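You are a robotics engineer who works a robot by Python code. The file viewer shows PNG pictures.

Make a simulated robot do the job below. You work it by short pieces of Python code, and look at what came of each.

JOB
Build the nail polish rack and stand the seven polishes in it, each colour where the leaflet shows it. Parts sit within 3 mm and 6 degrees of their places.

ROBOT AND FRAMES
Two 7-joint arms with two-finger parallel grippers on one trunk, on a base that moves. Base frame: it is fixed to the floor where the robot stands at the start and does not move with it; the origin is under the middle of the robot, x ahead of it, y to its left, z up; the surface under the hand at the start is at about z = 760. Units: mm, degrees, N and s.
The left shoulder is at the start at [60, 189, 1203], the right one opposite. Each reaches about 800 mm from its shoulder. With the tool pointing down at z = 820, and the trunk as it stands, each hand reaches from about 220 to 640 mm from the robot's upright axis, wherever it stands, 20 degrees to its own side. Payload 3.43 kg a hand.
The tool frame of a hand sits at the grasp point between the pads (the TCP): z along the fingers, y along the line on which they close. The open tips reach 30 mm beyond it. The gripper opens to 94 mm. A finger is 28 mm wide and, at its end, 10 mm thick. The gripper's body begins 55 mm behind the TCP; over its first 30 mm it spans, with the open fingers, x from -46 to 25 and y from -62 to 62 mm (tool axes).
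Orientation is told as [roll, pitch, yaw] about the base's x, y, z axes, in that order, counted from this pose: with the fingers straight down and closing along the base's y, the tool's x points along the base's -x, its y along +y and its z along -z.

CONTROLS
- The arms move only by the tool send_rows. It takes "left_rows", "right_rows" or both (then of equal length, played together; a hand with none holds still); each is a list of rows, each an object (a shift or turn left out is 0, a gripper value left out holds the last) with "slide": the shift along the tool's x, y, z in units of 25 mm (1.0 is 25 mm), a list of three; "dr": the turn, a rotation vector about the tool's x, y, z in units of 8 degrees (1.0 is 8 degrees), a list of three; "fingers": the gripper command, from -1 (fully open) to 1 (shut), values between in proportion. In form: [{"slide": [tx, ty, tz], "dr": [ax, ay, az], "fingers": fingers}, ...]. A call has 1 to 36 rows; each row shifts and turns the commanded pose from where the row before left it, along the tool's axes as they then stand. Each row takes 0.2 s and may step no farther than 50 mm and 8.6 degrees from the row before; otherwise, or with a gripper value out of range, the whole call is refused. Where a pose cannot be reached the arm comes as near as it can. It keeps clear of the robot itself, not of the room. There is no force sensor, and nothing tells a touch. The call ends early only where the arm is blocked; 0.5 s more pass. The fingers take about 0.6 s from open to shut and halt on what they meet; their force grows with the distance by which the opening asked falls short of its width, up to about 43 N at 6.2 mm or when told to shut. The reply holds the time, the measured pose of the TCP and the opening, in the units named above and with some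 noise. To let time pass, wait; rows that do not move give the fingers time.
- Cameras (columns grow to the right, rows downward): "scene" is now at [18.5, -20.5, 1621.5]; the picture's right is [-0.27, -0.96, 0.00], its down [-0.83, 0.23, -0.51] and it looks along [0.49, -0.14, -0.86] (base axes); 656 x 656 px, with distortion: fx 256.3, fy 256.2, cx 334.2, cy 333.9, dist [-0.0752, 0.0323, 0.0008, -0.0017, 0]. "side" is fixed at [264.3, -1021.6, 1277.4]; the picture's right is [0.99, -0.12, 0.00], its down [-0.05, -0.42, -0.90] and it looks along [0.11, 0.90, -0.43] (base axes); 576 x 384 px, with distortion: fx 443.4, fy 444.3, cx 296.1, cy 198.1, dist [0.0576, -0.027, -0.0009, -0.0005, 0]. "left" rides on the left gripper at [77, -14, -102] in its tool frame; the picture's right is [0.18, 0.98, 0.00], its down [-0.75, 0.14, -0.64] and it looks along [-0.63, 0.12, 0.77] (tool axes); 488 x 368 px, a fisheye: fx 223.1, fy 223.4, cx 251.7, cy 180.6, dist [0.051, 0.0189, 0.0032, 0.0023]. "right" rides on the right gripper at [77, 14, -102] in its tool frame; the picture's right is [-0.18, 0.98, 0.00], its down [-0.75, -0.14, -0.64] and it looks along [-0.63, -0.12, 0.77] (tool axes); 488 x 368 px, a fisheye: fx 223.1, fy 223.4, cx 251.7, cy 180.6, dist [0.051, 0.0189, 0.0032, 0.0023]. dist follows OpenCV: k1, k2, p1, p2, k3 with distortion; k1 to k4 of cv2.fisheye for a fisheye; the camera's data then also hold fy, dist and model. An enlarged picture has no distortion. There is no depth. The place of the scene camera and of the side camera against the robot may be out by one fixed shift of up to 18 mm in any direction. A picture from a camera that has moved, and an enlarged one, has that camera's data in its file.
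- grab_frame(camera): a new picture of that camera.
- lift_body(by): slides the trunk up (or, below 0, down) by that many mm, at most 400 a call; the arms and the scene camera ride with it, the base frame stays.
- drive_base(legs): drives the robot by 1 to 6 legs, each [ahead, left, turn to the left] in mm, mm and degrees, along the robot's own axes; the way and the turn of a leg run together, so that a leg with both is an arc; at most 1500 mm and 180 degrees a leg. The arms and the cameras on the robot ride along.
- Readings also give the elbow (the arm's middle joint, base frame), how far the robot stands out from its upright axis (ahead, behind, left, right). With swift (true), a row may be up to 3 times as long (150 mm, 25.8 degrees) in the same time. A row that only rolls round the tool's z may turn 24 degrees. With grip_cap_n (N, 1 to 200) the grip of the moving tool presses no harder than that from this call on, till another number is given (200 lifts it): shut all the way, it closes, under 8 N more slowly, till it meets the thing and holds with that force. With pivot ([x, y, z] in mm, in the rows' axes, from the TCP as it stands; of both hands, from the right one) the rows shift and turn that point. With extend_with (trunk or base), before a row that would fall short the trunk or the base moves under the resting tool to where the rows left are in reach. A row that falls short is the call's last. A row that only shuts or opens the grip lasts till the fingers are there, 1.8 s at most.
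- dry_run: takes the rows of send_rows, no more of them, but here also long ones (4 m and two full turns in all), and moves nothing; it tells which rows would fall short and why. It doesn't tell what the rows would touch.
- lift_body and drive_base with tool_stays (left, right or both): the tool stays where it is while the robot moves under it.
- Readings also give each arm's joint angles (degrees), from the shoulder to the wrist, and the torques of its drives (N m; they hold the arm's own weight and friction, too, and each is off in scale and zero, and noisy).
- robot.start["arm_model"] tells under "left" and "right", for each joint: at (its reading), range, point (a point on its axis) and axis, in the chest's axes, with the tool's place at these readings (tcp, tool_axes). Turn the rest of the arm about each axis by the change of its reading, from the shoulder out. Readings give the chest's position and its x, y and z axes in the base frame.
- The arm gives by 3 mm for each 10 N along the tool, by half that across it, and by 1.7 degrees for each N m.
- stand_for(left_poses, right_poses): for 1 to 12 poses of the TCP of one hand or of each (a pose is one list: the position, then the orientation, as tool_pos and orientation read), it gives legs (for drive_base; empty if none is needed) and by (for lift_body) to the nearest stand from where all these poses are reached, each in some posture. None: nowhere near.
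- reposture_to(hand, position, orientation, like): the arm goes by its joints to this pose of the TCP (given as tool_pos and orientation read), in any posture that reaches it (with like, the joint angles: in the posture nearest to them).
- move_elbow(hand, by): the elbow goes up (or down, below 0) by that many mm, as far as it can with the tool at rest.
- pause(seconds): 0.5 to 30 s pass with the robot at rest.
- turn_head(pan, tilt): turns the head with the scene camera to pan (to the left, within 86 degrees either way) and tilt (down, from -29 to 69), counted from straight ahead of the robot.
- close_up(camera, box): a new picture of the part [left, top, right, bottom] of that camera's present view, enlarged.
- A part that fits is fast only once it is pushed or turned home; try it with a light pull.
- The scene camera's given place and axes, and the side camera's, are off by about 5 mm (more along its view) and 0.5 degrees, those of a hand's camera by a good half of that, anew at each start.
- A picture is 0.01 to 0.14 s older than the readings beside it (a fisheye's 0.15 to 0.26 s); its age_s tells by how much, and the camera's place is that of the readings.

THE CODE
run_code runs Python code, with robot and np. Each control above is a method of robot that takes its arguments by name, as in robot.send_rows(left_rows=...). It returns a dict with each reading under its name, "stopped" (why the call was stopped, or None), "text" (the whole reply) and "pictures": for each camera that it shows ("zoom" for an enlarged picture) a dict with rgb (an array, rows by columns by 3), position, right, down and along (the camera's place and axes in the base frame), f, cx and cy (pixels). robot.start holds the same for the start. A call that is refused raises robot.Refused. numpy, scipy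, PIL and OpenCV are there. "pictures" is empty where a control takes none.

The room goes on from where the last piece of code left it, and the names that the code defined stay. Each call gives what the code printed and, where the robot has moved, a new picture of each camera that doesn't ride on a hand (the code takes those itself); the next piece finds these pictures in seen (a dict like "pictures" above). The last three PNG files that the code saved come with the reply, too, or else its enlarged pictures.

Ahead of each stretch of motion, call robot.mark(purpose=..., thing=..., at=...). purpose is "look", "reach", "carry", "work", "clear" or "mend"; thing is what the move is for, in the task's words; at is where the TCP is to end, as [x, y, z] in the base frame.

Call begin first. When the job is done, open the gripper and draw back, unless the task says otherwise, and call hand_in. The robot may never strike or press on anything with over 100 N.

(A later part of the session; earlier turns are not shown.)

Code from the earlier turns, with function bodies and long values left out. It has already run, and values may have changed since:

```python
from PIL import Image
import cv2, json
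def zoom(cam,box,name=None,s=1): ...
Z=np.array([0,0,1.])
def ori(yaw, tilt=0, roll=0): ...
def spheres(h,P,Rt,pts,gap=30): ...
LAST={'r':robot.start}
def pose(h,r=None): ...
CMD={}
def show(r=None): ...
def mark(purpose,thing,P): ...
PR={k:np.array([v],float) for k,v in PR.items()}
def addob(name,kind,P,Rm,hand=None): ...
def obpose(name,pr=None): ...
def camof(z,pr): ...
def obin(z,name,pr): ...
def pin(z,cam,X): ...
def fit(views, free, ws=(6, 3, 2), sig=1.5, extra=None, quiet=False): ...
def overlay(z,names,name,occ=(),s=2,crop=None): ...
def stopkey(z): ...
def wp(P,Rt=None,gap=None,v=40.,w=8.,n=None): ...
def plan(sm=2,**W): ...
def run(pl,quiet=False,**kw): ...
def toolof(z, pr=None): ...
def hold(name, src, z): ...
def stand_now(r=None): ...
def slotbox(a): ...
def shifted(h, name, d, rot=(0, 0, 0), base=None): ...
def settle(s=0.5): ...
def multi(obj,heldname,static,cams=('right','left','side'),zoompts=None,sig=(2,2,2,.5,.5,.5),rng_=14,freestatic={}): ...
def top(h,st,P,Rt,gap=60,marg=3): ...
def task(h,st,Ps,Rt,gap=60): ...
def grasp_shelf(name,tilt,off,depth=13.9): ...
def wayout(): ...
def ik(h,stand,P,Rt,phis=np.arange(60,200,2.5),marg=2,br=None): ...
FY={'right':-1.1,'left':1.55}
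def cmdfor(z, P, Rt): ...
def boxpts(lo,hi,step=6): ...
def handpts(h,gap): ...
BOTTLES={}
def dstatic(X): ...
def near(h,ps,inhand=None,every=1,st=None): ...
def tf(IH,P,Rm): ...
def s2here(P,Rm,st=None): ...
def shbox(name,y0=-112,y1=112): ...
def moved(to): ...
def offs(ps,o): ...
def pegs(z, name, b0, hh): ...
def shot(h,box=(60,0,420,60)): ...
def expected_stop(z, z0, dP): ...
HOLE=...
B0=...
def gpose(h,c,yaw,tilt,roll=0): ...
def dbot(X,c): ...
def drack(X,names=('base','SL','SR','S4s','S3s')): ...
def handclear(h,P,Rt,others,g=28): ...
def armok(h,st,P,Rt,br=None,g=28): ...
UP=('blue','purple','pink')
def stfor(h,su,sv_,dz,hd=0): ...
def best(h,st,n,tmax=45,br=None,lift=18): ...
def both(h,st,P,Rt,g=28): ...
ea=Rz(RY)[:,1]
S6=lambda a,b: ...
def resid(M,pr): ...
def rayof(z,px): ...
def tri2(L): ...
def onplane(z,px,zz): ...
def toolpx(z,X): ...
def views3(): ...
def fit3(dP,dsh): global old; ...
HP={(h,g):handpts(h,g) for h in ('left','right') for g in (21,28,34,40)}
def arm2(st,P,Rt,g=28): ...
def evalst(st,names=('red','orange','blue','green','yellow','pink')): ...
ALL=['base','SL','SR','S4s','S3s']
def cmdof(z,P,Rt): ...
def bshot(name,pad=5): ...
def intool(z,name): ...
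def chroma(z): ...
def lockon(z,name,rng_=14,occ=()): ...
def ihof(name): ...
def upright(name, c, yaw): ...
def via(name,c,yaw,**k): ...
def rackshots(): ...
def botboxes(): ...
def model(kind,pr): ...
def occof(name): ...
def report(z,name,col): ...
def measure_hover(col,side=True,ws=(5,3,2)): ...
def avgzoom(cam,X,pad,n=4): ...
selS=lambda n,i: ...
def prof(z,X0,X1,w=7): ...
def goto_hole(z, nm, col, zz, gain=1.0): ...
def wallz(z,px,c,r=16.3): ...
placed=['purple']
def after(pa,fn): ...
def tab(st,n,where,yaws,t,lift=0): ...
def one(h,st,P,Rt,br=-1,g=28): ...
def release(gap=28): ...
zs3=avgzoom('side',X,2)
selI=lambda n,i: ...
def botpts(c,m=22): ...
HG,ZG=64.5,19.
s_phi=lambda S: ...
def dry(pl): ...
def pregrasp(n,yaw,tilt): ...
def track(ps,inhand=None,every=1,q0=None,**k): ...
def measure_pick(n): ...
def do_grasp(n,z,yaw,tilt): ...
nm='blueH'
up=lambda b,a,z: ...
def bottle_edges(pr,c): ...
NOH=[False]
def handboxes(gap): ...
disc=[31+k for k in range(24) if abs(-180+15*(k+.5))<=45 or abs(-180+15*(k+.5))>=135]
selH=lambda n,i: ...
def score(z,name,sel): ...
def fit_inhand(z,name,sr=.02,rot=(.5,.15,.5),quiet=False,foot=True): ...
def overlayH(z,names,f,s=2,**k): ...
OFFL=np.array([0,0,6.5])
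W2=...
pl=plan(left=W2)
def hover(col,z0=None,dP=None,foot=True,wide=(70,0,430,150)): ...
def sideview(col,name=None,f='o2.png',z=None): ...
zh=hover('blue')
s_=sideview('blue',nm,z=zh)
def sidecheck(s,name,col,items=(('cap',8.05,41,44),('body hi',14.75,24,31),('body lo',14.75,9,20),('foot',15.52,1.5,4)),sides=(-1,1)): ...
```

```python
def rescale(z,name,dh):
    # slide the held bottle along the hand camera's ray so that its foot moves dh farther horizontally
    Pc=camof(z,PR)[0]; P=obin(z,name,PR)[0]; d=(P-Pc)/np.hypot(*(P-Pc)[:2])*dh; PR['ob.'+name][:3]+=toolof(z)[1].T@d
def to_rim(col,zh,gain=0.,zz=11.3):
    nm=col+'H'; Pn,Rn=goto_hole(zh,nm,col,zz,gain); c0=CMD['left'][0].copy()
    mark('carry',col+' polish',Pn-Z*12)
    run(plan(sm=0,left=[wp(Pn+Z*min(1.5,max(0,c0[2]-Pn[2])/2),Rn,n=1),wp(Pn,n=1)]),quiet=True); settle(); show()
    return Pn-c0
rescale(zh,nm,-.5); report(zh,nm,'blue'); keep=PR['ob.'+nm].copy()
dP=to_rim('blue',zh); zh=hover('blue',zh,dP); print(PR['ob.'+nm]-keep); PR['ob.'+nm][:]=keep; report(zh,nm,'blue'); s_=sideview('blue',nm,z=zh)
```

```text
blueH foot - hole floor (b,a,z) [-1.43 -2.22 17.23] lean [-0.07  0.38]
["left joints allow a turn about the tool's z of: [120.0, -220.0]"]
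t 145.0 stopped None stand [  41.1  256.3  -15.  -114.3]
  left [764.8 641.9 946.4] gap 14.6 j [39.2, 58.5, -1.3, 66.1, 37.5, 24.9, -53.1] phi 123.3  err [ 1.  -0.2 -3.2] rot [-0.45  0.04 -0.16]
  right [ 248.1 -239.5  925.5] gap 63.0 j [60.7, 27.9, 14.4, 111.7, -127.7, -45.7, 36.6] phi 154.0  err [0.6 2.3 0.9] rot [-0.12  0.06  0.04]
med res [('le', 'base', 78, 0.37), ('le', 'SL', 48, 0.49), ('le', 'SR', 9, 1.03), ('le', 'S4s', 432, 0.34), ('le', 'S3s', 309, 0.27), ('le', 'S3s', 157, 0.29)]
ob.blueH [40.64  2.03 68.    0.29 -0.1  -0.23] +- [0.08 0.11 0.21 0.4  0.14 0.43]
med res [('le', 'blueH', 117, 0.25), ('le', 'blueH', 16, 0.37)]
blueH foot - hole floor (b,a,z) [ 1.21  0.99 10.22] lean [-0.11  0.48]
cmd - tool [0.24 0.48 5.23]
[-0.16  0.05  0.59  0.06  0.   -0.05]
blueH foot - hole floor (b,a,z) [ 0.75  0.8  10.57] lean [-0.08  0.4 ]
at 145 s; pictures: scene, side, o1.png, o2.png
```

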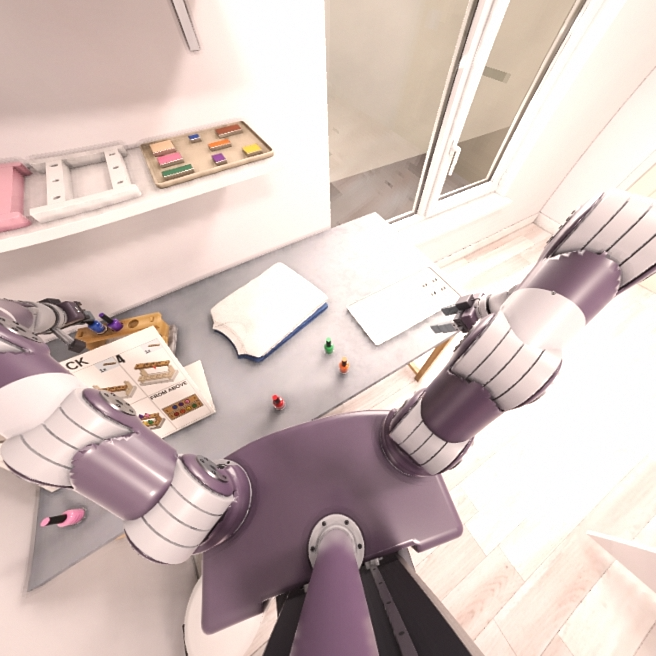

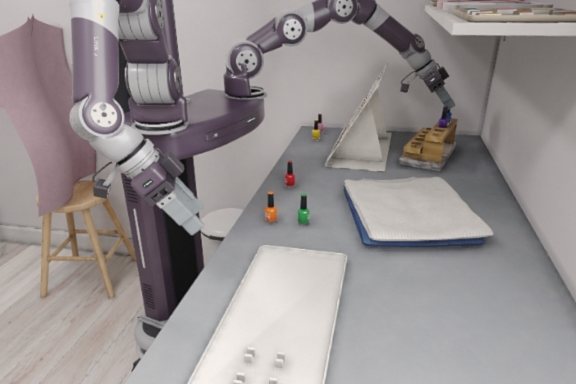

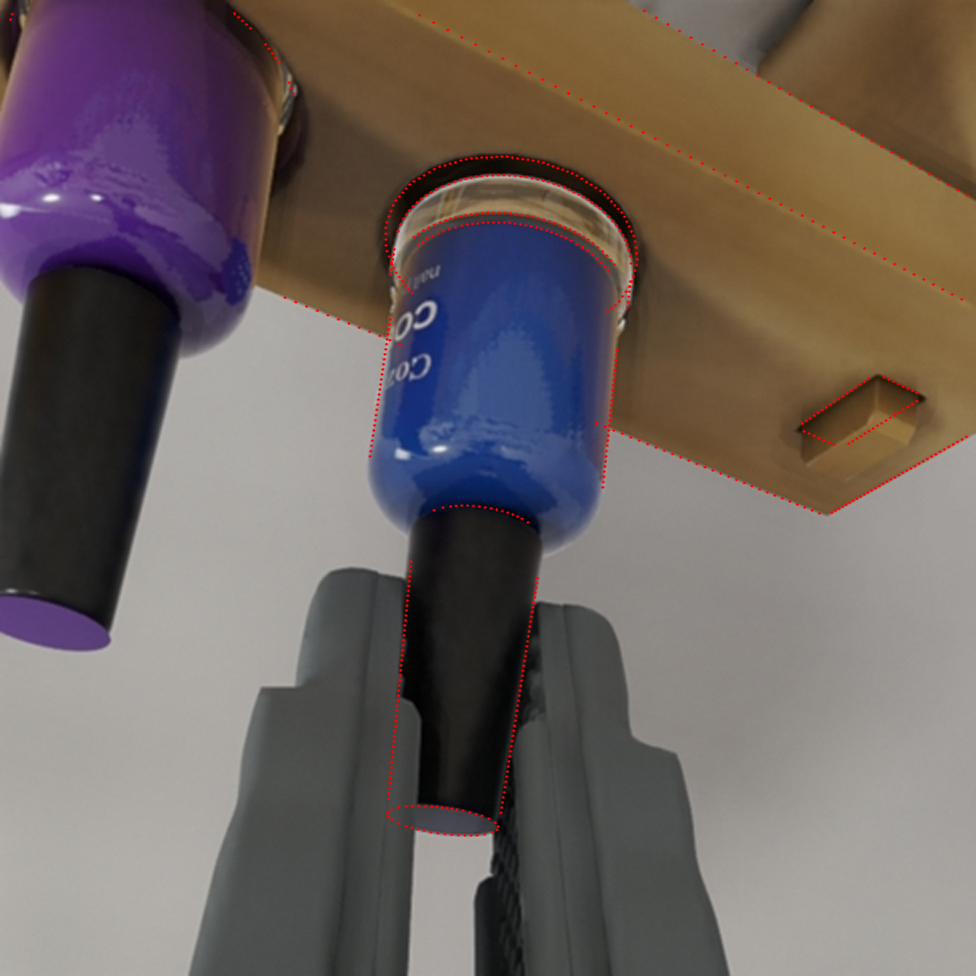

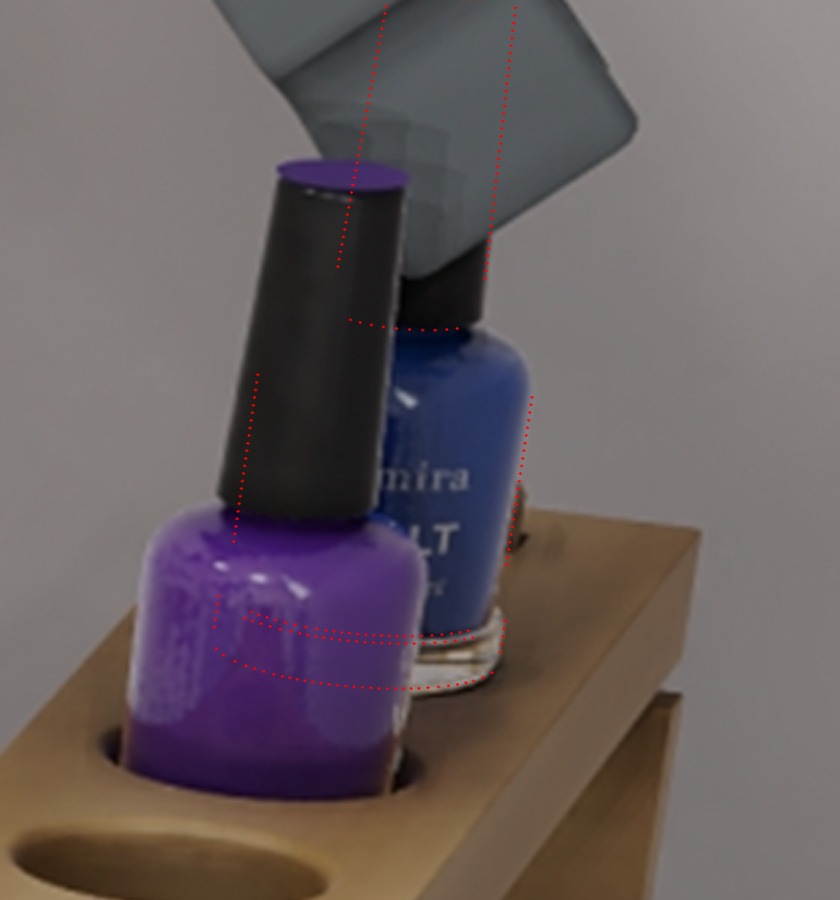

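```python
def insert(col,zh,g=.55,over=1.8):
    nm=col+'H'; P=obin(zh,nm,PR)[0]; d=HOLE[col]-P; c0,R0=CMD['left']; c0=c0.copy()
    l=np.r_[d[:2]*g,0]; Pn=c0+l+Z*(d[2]-over)
    mark('carry',col+' polish',Pn)
    run(plan(sm=0,left=[wp(c0+l-Z*max(0,-d[2]-10.8),R0,n=1),wp(c0+l+Z*(d[2]+7),n=1),wp(Pn,n=2)]),quiet=True); settle(); show()
    return Pn-c0+Z*over
dP=insert('blue',zh); zh=hover('blue',zh,dP,foot=False); s_=sideview('blue',nm,z=zh)
```

```text
["left joints allow a turn about the tool's z of: [120.0, -220.0]"]
t 146.6 stopped None stand [  41.7  257.3  -15.  -116.2]
  left [764.  643.5 935.6] gap 14.6 j [39.3, 59.0, -0.2, 66.1, 39.9, 23.5, -55.8] phi 124.9  err [ 0.7  1.8 -1.6] rot [-0.21 -0.25  0.03]
  right [ 247.8 -239.8  925.3] gap 63.0 j [60.7, 27.9, 14.4, 111.7, -127.7, -45.7, 36.6] phi 154.0  err [0.3 2.  0.7] rot [0.07 0.03 0.26]
med res [('le', 'base', 139, 0.16), ('le', 'SL', 45, 0.39), ('le', 'SR', 11, 0.7), ('le', 'S4s', 458, 0.39), ('le', 'S3s', 317, 0.24), ('le', 'S3s', 162, 0.21)]
ob.blueH [40.9   1.98 67.56  0.33 -0.15 -0.26] +- [0.29 0.15 0.35 0.36 0.36 0.38]
med res [('le', 'blueH', 45, 0.36)]
blueH foot - hole floor (b,a,z) [ 0.    0.86 -0.03] lean [-0.43  0.28]
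cmd - tool [0.85 0.1  3.35]
at 147 s; pictures: scene, side, o1.png, o2.png
```

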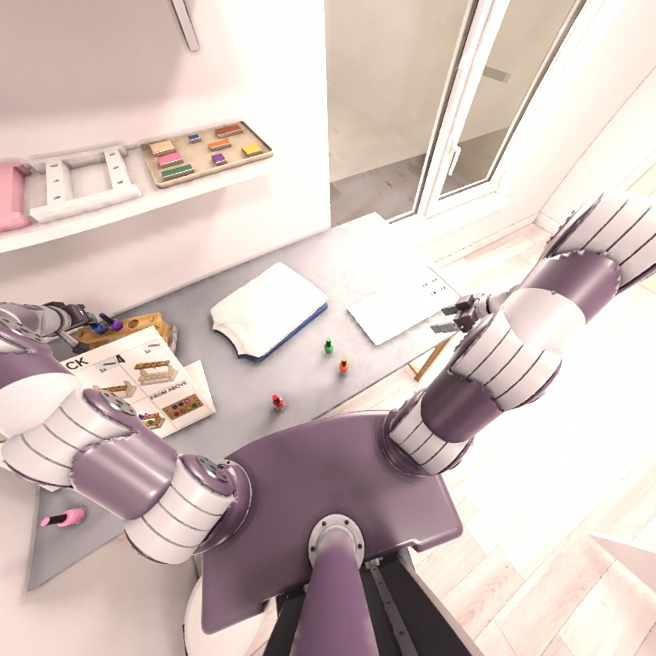

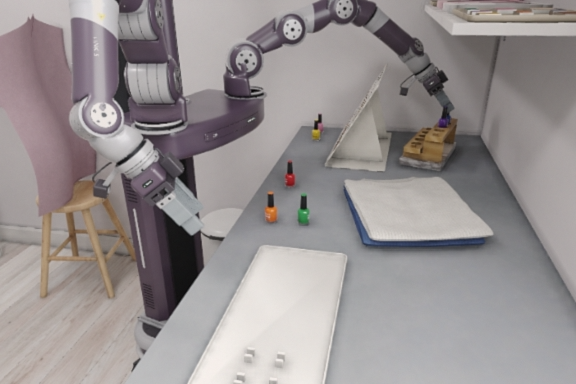

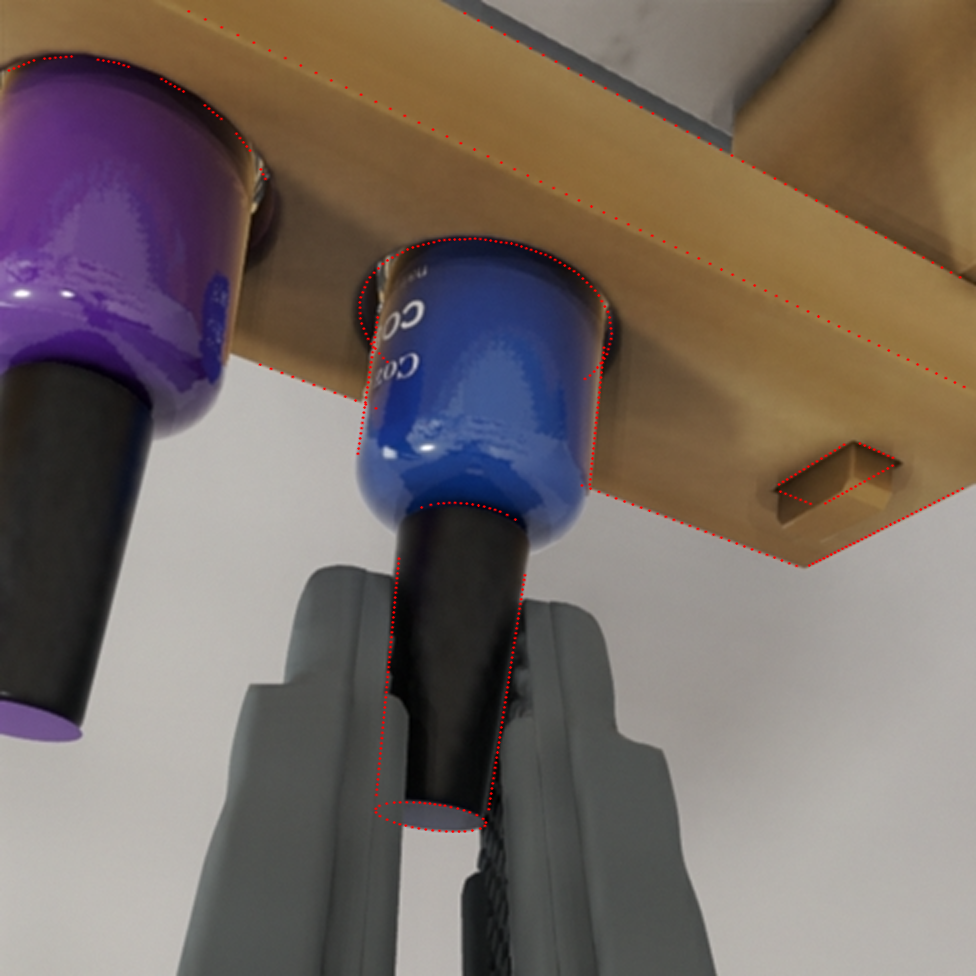

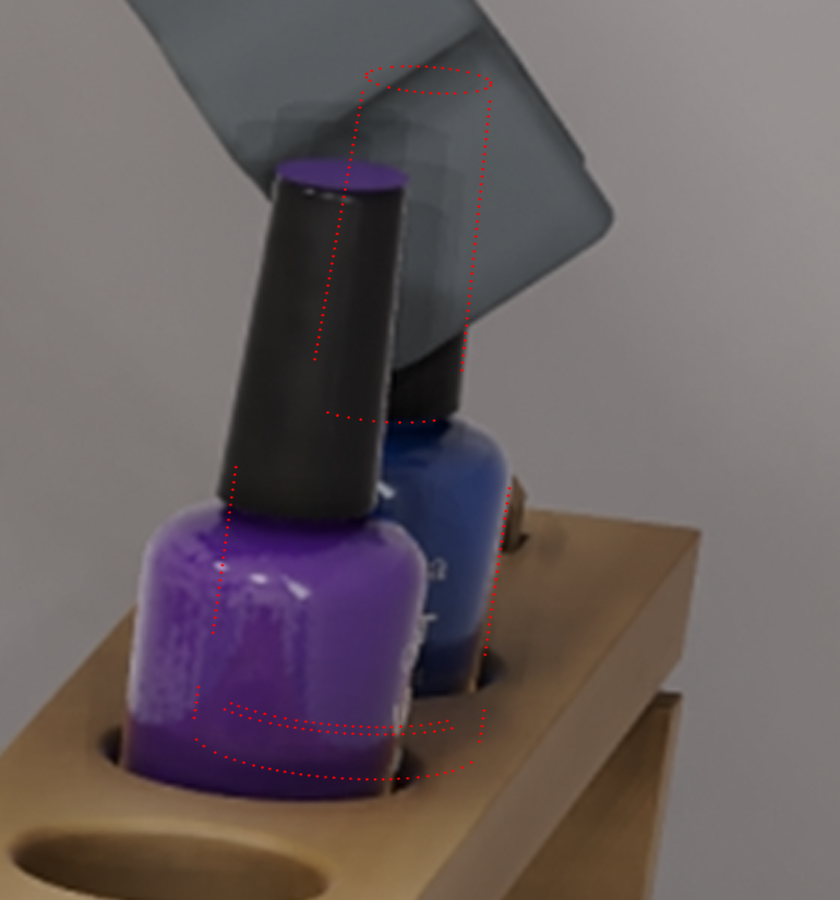

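```python
def seat(col,zh):
    P,Rm=obin(zh,col+'H',PR); addob(col,'bot',P,np.eye(3)); BOTTLES[col]=P.copy(); B0.pop(col,None)
    if col not in placed: placed.append(col)
seat('blue',zh); B0.pop('purple',None)
OFFL=np.array([.5,.5,4.5])
Pp,Rp=pregrasp('pink',88,37)
P,Rt=CMD['left']
pl=after(release(24),lambda:plan(left=[wp(P-Rt[:,2]*26+Z*14,n=2.5),wp((728,643,1022),ori(1,38),gap=30,n=1.8),wp((688,645,1072),ori(2,37),n=1.8),wp((600,660,1100),ori(6,35),n=2.3),wp((480,700,1090),ori(18,33),gap=36,n=3.2),wp((385,745,1000),ori(52,33),n=4.3),wp(Pp+[8,-6,35],ori(82,36),n=3.8),wp(Pp,Rp,n=1.7)]))
track(pl['left']); dry(pl)
```

```text
0 [763 642 937] hand blue 0 lf 48 | phi 125/105-125 j[ 39  39  23 -55] dq 1 sh 61 lf 51 wl 127 sf 202
1 [762 642 941] hand blue 1 lf 47 | phi 125/105-125 j[ 39  39  23 -55] dq 0 sh 58 lf 50 wl 129 sf 201
2 [757 642 951] hand blue 2 lf 43 | phi 125/105-125 j[ 39  39  23 -55] dq 3 sh 51 lf 46 wl 134 sf 201
3 [750 642 965] hand blue 6 lf 36 | phi 124/104-124 j[ 40  38  24 -54] dq 8 sh 42 lf 38 wl 140 sf 198
4 [742 642 985] hand purple 22 lf 26 | phi 123/102-123 j[ 40  36  25 -53] dq 3 sh 32 lf 28 wl 149 sf 198
5 [ 731  643 1010] hand purple 47 lf 23 | phi 121/99-121 j[ 40  34  27 -50] dq 3 sh 26 lf 22 wl 160 sf 197
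6 [ 715  644 1038] hand purple 77 lf 27 | phi 119/96-119 j[ 41  31  30 -48] dq 5 sh 28 lf 32 wl 166 sf 196
7 [ 691  646 1062] hand purple 110 lf 40 | phi 118/94-118 j[ 42  30  31 -47] dq 4 sh 25 lf 51 wl 165 sf 196
8 [ 660  650 1080] hand purple 142 lf 63 | phi 118/92-118 j[ 44  29  32 -47] dq 6 sh 33 lf 72 wl 161 sf 194
9 [ 624  656 1092] hand purple 173 lf 74 | phi 119/90-119 j[ 47  30  32 -48] dq 6 sh 52 lf 78 wl 155 sf 193
10 [ 587  665 1097] hand purple 202 lf 47 | phi 120/92-121 j[ 50  30  32 -49] dq 7 sh 82 lf 53 wl 146 sf 191
11 [ 550  677 1096] hand purple 228 lf 31 | phi 122/107-123 j[ 54  31  31 -51] dq 5 sh 114 lf 39 wl 136 sf 190
12 [ 514  689 1093] hand purple 257 lf 37 | phi 124/113-125 j[ 58  32  30 -53] dq 5 sh 146 lf 41 wl 125 sf 190
13 [ 482  700 1084] hand yellow 258 lf 48 | phi 127/118-127 j[ 61  33  27 -54] dq 6 sh 175 lf 52 wl 116 sf 191
14 [ 457  711 1068] hand yellow 230 lf 58 | phi 131/123-132 j[ 64  35  22 -52] dq 5 sh 197 lf 62 wl 108 sf 189
15 [ 435  721 1048] hand yellow 201 lf 66 | phi 136/128-137 j[ 65  37  15 -50] dq 6 sh 218 lf 69 wl 103 sf 183
16 [ 414  731 1027] hand pink 174 lf 74 | phi 141/132-142 j[ 67  42   9 -50] dq 6 sh 239 lf 77 wl 97 sf 175
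17 [ 393  741 1007] hand pink 145 lf 82 | phi 145/136-147 j[ 69  49   3 -52] dq 7 sh 261 lf 85 wl 93 sf 166
18 [376 749 986] hand pink 119 lf 88 | phi 148/140-152 j[ 69  48  -2 -46] dq 11 sh 279 lf 90 wl 86 sf 155
19 [362 756 966] hand pink 95 lf 92 | phi 152/143-158 j[ 69  47  -8 -38] dq 8 sh 295 lf 92 wl 81 sf 148
20 [348 762 945] hand pink 73 lf 94 | phi 157/146-163 j[ 69  45 -15 -29] dq 8 sh 312 lf 94 wl 77 sf 145
21 [335 768 924] hand pink 53 lf 95 | phi 162/148-167 j[ 69  45 -21 -22] dq 7 sh 328 lf 95 wl 73 sf 147
22 [327 773 904] hand pink 34 lf 92 | phi 167/149-171 j[ 69  44 -26 -15] dq 7 sh 328 lf 93 wl 70 sf 152
23 [324 775 889] hand pink 22 lf 88 | phi 171/149-174 j[ 69  42 -30 -10] dq 7 sh 323 lf 89 wl 69 sf 158
24 [322 776 884] hand pink 19 lf 87 | phi 173/149-175 j[ 69  41 -31  -8] dq 5 sh 321 lf 88 wl 68 sf 161
25 rows: every row is in reach
at 147 s; pictures: scene, side
```

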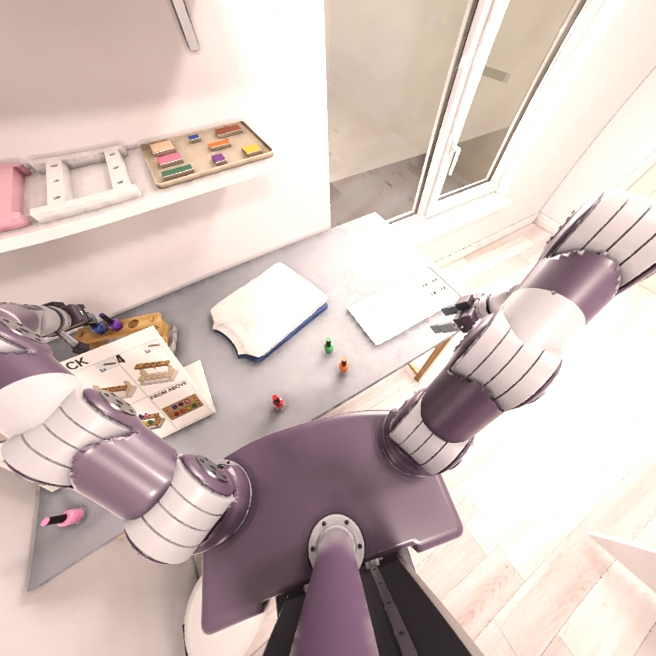

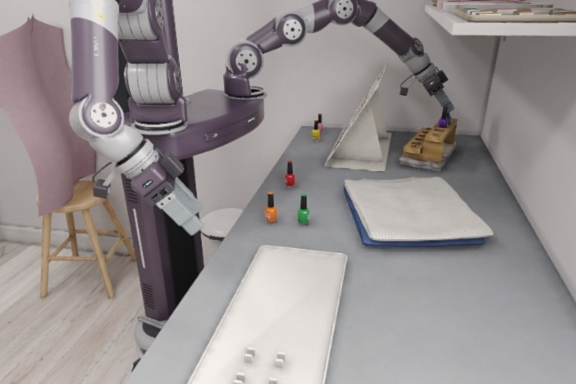

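```python
z=zoom('side',(340,0,500,140)); z['cam']='side'; z['t']=LAST['r']['t']; cam=camof(z,PR)
im=cv2.resize(z['rgb'],None,fx=2,fy=2,interpolation=cv2.INTER_CUBIC)
def line(a,b,col=(255,0,0)):
    p=(pin(z,cam,np.array([a,b],float))[0]+.5)*2-.5; cv2.line(im,tuple(np.int32(p[0]*16)),tuple(np.int32(p[1]*16)),col,1,cv2.LINE_AA,4)
line((542,428,1027),(555,866,1027)); line((549,428,1025),(562,866,1025)); line((392,428,762),(542,428,1027)); line((545,428,975),(586,428,762)); line((673,0,1198),(673,880,1198)); line((673,0,1198),(920,0,1198))
P,Rt=pose('left'); sol=ik('left',stand_now(),P,Rt,phis=np.array([124.9]),marg=0,br=1)
for s in spheres('left',P,Rt,sol[0][2],15)[18:]:
    p,dp=pin(z,cam,s[None,:3]); cv2.circle(im,tuple(np.int32((p[0]*2+.5))),int(s[3]*z['f']/dp[0]*2),(0,255,0),1,cv2.LINE_AA)
Image.fromarray(im).save('o1.png')
```

```text
at 147 s; pictures: o1.png
```

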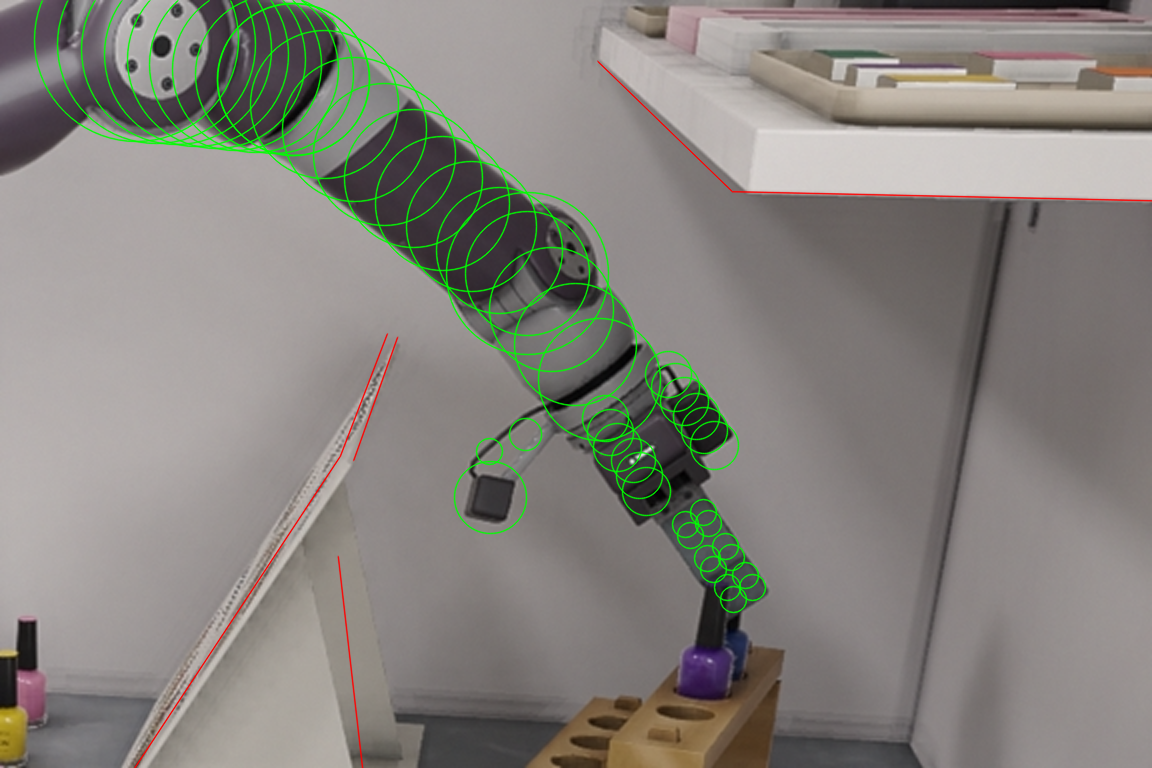

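```python
def let_go(col,pl,nxt,target):
    mark('clear',col+' polish',pl['left'][0][0]); run({'left':pl['left'][:1]},quiet=True)
    g=LAST['r']['left_finger_gap']; assert g>pl['left'][0][2]-3,g
    mark('reach',nxt+' polish',target); run({'left':pl['left'][1:]}); settle()
let_go('blue',pl,'pink',gpose('left',B0['pink'],88,37)[0]+OFFL)
zb=measure_pick('pink')
s_=sideview('blue','blue')
```

```text
["left joints allow a turn about the tool's z of: [120.0, -220.0]"]
t 153.1 stopped None stand [  40.5  256.9  -15.  -117.3]
  left [323.9 776.7 880.2] gap 35.7 j [68.6, -0.7, 64.7, 94.9, 62.8, -22.4, -32.6] phi 158.9  err [ 1.4  0.3 -3.5] rot [-0.09  0.16 -0.3 ]
  right [ 246.8 -241.2  924.8] gap 63.0 j [60.7, 27.8, 14.5, 111.6, -127.8, -45.8, 36.8] phi 153.9  err [-0.7  0.6  0.2] rot [-0.16  0.15  0.14]
["left joints allow a turn about the tool's z of: [160.0, -230.0]"]
ob.pink [321.13 806.15 759.8    0.11   0.07   0.  ] +- [0.11 0.35 0.33 0.24 0.12 0.  ]
med res [('le', 'pink', 153, 0.46)]
pink scale 1.02 [321.13 806.15 759.8 ] vs guess [ 0.24  5.53 -0.2 ] tool-cmd [ 0.27 -0.61 -3.77]
at 154 s; pictures: scene, side, o1.png, o2.png
```

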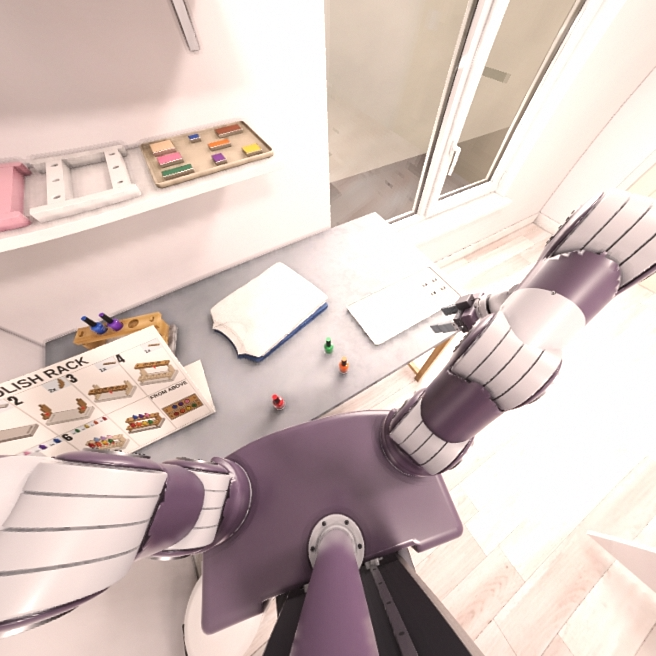

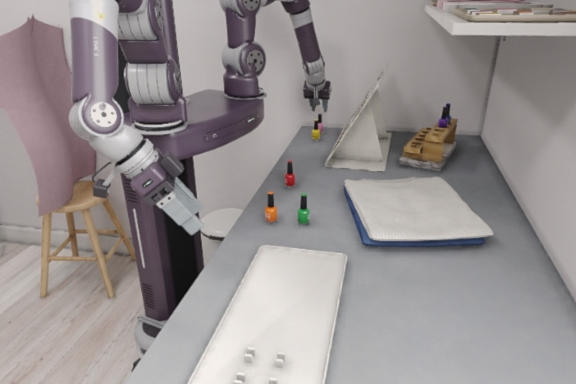

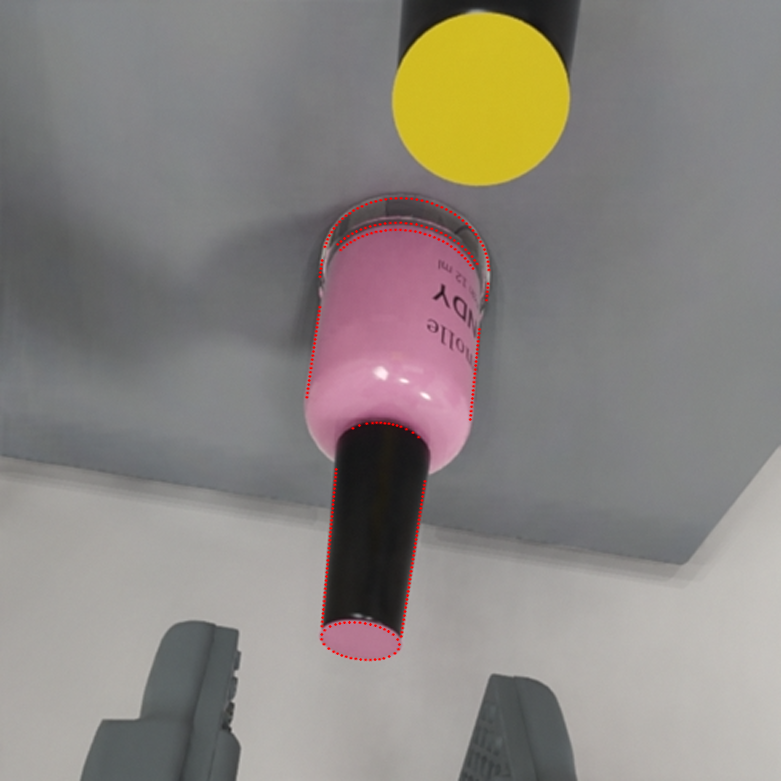

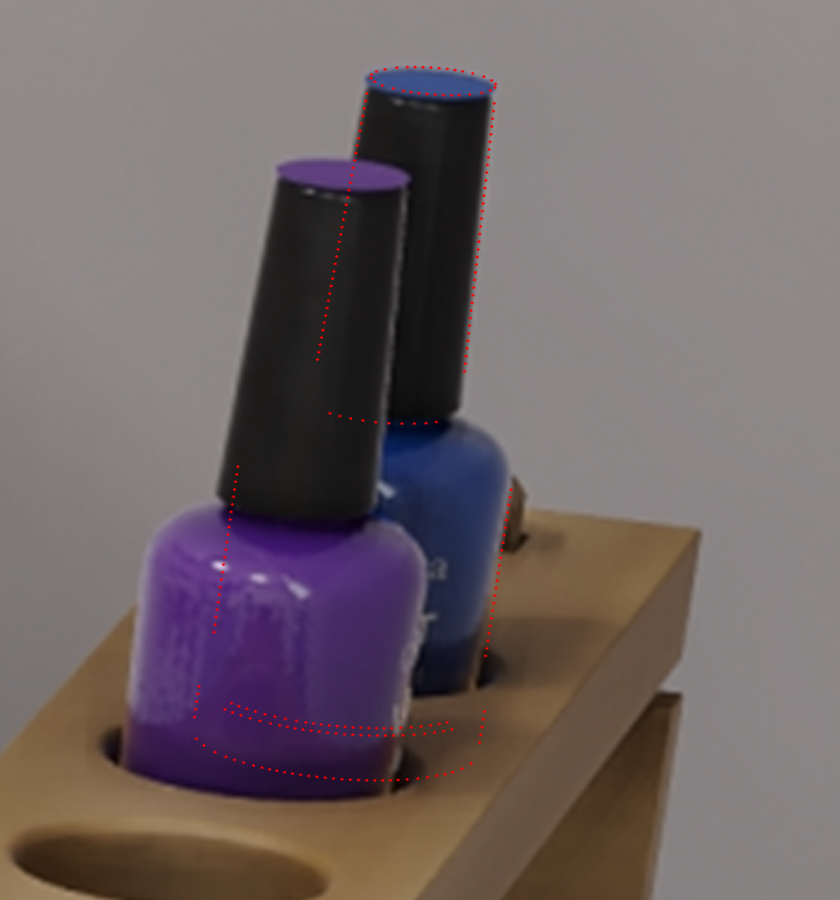

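```python
def refine_pick(z,n):
    Pc=camof(z,PR)[0]; P=obpose(n)[0]; top_=P+Z*75.5; sc=[]
    for s in np.arange(.975,1.0251,.001):
        addob(n,'bot',Pc+(top_-Pc)*s-Z*75.5,np.eye(3)); sc.append((score(z,n,lambda n_,i:4<=i<31 or i>=57),s))
    s=max(sc)[1]; addob(n,'bot',Pc+(top_-Pc)*s-Z*75.5,np.eye(3))
    fit([(z,[n])],{'ob.'+n:([1,1,1,.2,.2,1e-6],None)},ws=(2,2)); print(s,obpose(n)[0]); overlay(z,[n],'o1.png',s=1.6)
refine_pick(zb,'pink')
y=onplane(zb,(481/1.6,98/1.6),835.4); print(y); B0['yellow']=y-Z*75.5; BOTTLES['yellow']=B0['yellow'].copy(); B0['pink']=obpose('pink')[0].copy(); BOTTLES['pink']=B0['pink'].copy()
P,Rt=gpose('left',B0['pink'],88,37); print(dbot(HP['left',28]@Rt.T+P,B0['yellow']))
```

```text
ob.pink [321.27 804.76 760.37   0.02   0.01   0.  ] +- [0.09 0.28 0.27 0.19 0.1  0.  ]
med res [('le', 'pink', 172, 0.35)]
0.99 [321.27 804.76 760.37]
[321.87 710.62 835.4 ]
38.896737784470076
at 154 s; pictures: o1.png
```

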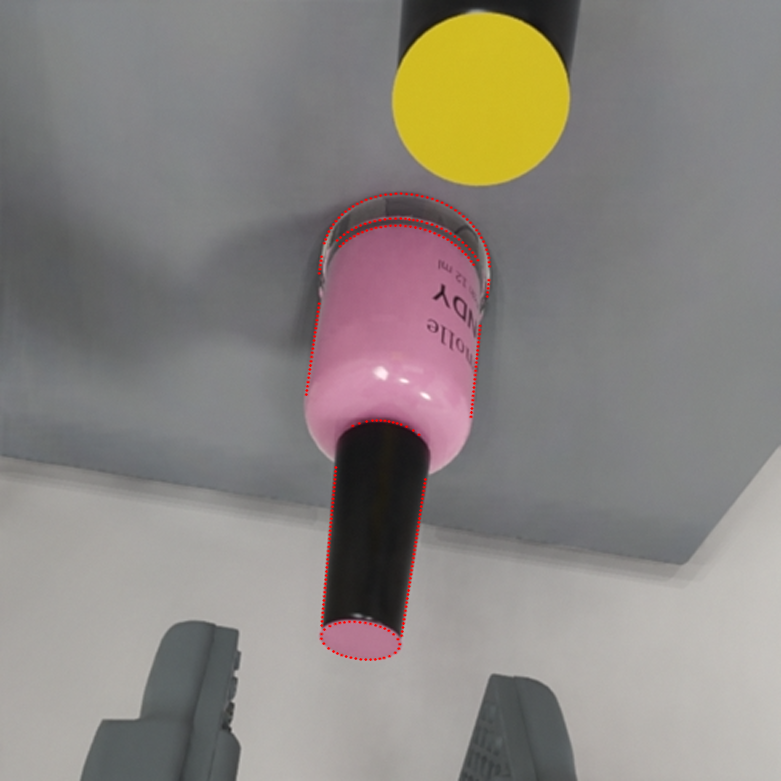

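```python
def do_grasp(n,z):
    c=obpose(n)[0]; Pt,Rt=toolof(z)
    R0=CMD['left'][1]; Pg=c+Z*HG-Rt@np.array([0,FY['left'],ZG])+(CMD['left'][0]-Pt); c0=CMD['left'][0].copy()
    pl=plan(sm=1,left=[wp(Pg+Z*9-R0[:,2]*4,R0,gap=32,n=1.8),wp(Pg,gap=28,n=1.2)])
    pl['left']+=[(Pg,R0,24.),(Pg,R0,0.)]
    mark('reach',n+' polish',Pg); run(pl,grip_cap_n=25); settle()
    zg=chroma(bshot(n,pad=8)); expected_stop(zg,z,Pg-c0); hold(n+'H',n,zg)
    NOH[0]=True; print(lockon(zg,n+'H',rng_=12)); NOH[0]=False
    fit_inhand(zg,n+'H')
    print('cap in tool',*intool(zg,n+'H')); overlayH(zg,[n+'H'],'o1.png',s=1.6); BOTTLES.pop(n,None)
    return zg
zg=do_grasp('pink',zb)
```

```text
t 156.1 stopped None stand [  40.6  256.9  -15.  -117.5]
  left [322.8 794.5 841.5] gap 14.6 j [70.8, 4.7, 72.1, 83.2, 57.9, -22.1, -29.3] phi 160.0  err [ 0.3  0.6 -2.3] rot [-0.3   0.09 -0.26]
  right [ 246.8 -241.2  924.8] gap 63.0 j [60.7, 28.4, 13.3, 112.3, -127.8, -45.7, 36.6] phi 154.0  err [-0.7  0.6  0.2] rot [-0.16  0.15  0.14]
["left joints allow a turn about the tool's z of: [160.0, -230.0]"]
pinkH in hand [38.66  1.79 70.6 ] [-28.22  29.14 -84.47]
(np.float64(67.92234523394136), 0, 0)
ob.pinkH [38.56  1.49 71.64  0.14 -0.02 -0.11] +- [0.14 0.12 0.26 0.38 0.14 0.44]
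med res [('le', 'pinkH', 83, 0.41), ('le', 'pinkH', 21, 0.54)]
cap in tool [-0.07  1.83 20.01] [-0.6   0.01 -0.8 ]
at 157 s; pictures: scene, side, o1.png
```

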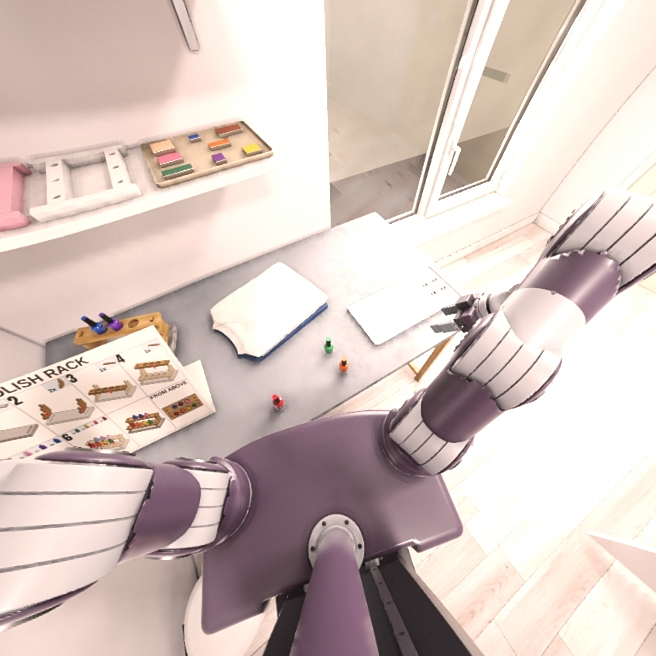

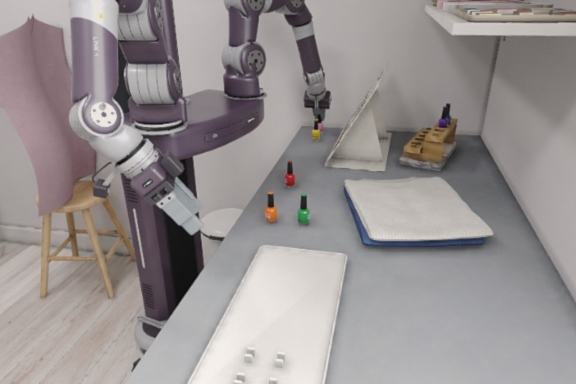

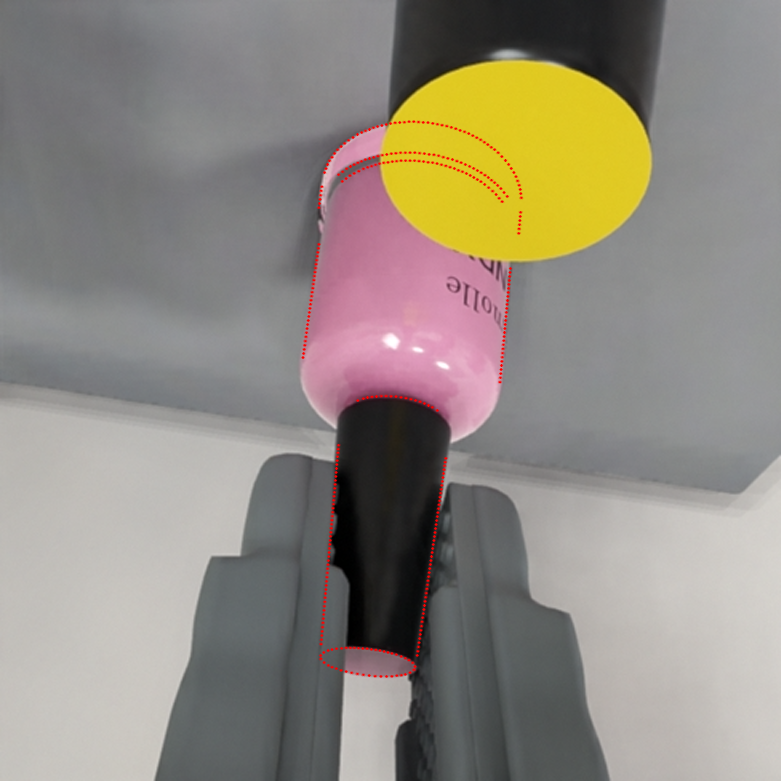

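```python
nm='pinkH'; OFFL=np.array([.5,.3,5.])
W=[wp(CMD['left'][0]+[1,0,28],n=1.6),via(nm,(340,795,885),88,n=2.8),via(nm,(415,750,1010),82,n=3.8),via(nm,(495,685,1062),70,n=3),via(nm,(580,615,1064),58,n=3),via(nm,(650,560,1022),47,n=2.8),via(nm,(700,541,945),40,n=2.8),via(nm,HOLE['pink']+[-8,-6,38],36,n=2.4),via(nm,HOLE['pink']+Z*15,35,n=1.8)]
pl=plan(left=W); q1=track(pl['left'],ihof(nm)); dry(pl)
```

```text
0 [323 794 849] hand yellow 41 lf 70 | bot yellow 64 lf 66 cl 453 z 763 | phi 162/150-177 j[ 70  54 -24 -25] dq 7 sh 318 lf 80 wl 51 sf 116
1 [323 794 862] hand yellow 52 lf 76 | bot yellow 64 lf 67 cl 452 z 776 | phi 163/148-175 j[ 70  52 -24 -23] dq 8 sh 320 lf 86 wl 51 sf 130
2 [327 792 888] hand yellow 72 lf 86 | bot yellow 62 lf 74 cl 449 z 802 | phi 163/145-171 j[ 70  54 -24 -23] dq 13 sh 322 lf 96 wl 53 sf 147
3 [333 789 921] hand yellow 90 lf 97 | bot yellow 67 lf 85 cl 446 z 835 | phi 162/143-165 j[ 68  57 -24 -26] dq 20 sh 315 lf 107 wl 56 sf 166
4 [341 784 956] hand yellow 110 lf 107 | bot yellow 72 lf 95 cl 443 z 870 | phi 158/140-158 j[ 67  68 -23 -36] dq 23 sh 298 lf 117 wl 61 sf 172
5 [354 776 990] hand yellow 134 lf 113 | bot yellow 91 lf 100 cl 438 z 904 | phi 151/136-151 j[ 64  87 -22 -54] dq 18 sh 279 lf 122 wl 69 sf 176
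6 [ 373  764 1023] hand yellow 162 lf 114 | bot yellow 117 lf 99 cl 432 z 937 | phi 143/132-143 j[ 60 107 -24 -74] dq 20 sh 251 lf 121 wl 80 sf 181
7 [ 392  752 1056] hand yellow 193 lf 114 | bot yellow 149 lf 98 cl 429 z 970 | phi 136/126-136 j[ 57 121 -28 -88] dq 13 sh 225 lf 120 wl 92 sf 189
8 [ 413  739 1086] hand yellow 225 lf 115 | bot yellow 181 lf 94 cl 427 z 1000 | phi 129/121-129 j[ 53 130 -33 -98] dq 9 sh 203 lf 116 wl 105 sf 191
9 [ 436  721 1109] hand yellow 253 lf 105 | bot yellow 210 lf 84 cl 421 z 1023 | phi 124/117-124 j[  49  135  -37 -103] dq 5 sh 178 lf 106 wl 122 sf 193
10 [ 462  699 1127] hand yellow 278 lf 93 | bot yellow 237 lf 69 cl 412 z 1041 | phi 120/113-120 j[  44  138  -41 -107] dq 4 sh 154 lf 97 wl 143 sf 194
11 [ 488  677 1141] hand yellow 304 lf 87 | bot yellow 264 lf 52 cl 403 z 1055 | phi 117/109-117 j[  40  140  -43 -109] dq 4 sh 130 lf 94 wl 164 sf 197
12 [ 515  655 1148] hand purple 287 lf 84 | bot purple 263 lf 38 cl 390 z 1062 | phi 115/106-115 j[  35  142  -45 -111] dq 4 sh 105 lf 92 wl 186 sf 197
13 [ 543  632 1149] hand purple 264 lf 84 | bot purple 236 lf 36 cl 374 z 1063 | phi 114/103-114 j[  31  142  -46 -111] dq 4 sh 80 lf 93 wl 209 sf 197
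14 [ 570  609 1147] hand purple 242 lf 82 | bot purple 209 lf 35 cl 356 z 1061 | phi 114/99-114 j[  28  142  -45 -112] dq 8 sh 56 lf 91 wl 231 sf 199
15 [ 595  589 1137] hand purple 219 lf 80 | bot purple 182 lf 40 cl 335 z 1051 | phi 114/85-114 j[  25  143  -45 -113] dq 10 sh 33 lf 88 wl 251 sf 196
16 [ 619  569 1122] hand purple 195 lf 82 | bot purple 155 lf 57 cl 311 z 1036 | phi 116/86-116 j[  22  142  -42 -113] dq 6 sh 11 lf 88 wl 256 sf 198
17 [ 642  554 1104] hand purple 171 lf 82 | bot purple 128 lf 79 cl 286 z 1018 | phi 118/88-118 j[  20  141  -40 -113] dq 4 sh 4 lf 93 wl 237 sf 198
18 [ 661  544 1080] hand purple 146 lf 61 | bot purple 102 lf 99 cl 262 z 994 | phi 121/92-121 j[  19  139  -37 -112] dq 6 sh 5 lf 74 wl 220 sf 198
19 [ 679  537 1053] hand purple 119 lf 41 | bot purple 76 lf 118 cl 237 z 967 | phi 124/95-124 j[  19  137  -33 -110] dq 3 sh 30 lf 53 wl 204 sf 198
20 [ 695  534 1027] hand purple 92 lf 37 | bot purple 57 lf 130 cl 218 z 941 | phi 126/99-126 j[  19  136  -31 -110] dq 4 sh 24 lf 42 wl 189 sf 197
21 [ 712  536 1005] hand purple 66 lf 38 | bot purple 44 lf 142 cl 205 z 919 | phi 127/101-127 j[  19  135  -29 -111] dq 5 sh 17 lf 44 wl 174 sf 196
22 [726 539 985] hand purple 43 lf 46 | bot purple 27 lf 152 cl 197 z 899 | phi 128/103-128 j[  20  135  -27 -112] dq 4 sh 19 lf 53 wl 160 sf 198
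23 [734 542 969] hand purple 26 lf 54 | bot S3s 18 lf 157 cl 193 z 883 | phi 129/105-129 j[  20  134  -25 -112] dq 4 sh 28 lf 61 wl 152 sf 199
24 [738 545 959] hand purple 18 lf 57 | bot S3s 8 lf 159 cl 191 z 874 | phi 130/106-130 j[  21  133  -24 -112] dq 6 sh 35 lf 64 wl 148 sf 201
25 [739 546 956] hand purple 16 lf 59 | bot S3s 5 lf 159 cl 191 z 870 | phi 130/106-130 j[  21  133  -24 -112] dq 5 sh 38 lf 66 wl 147 sf 200
26 rows: every row is in reach
at 157 s; pictures: scene, side
```

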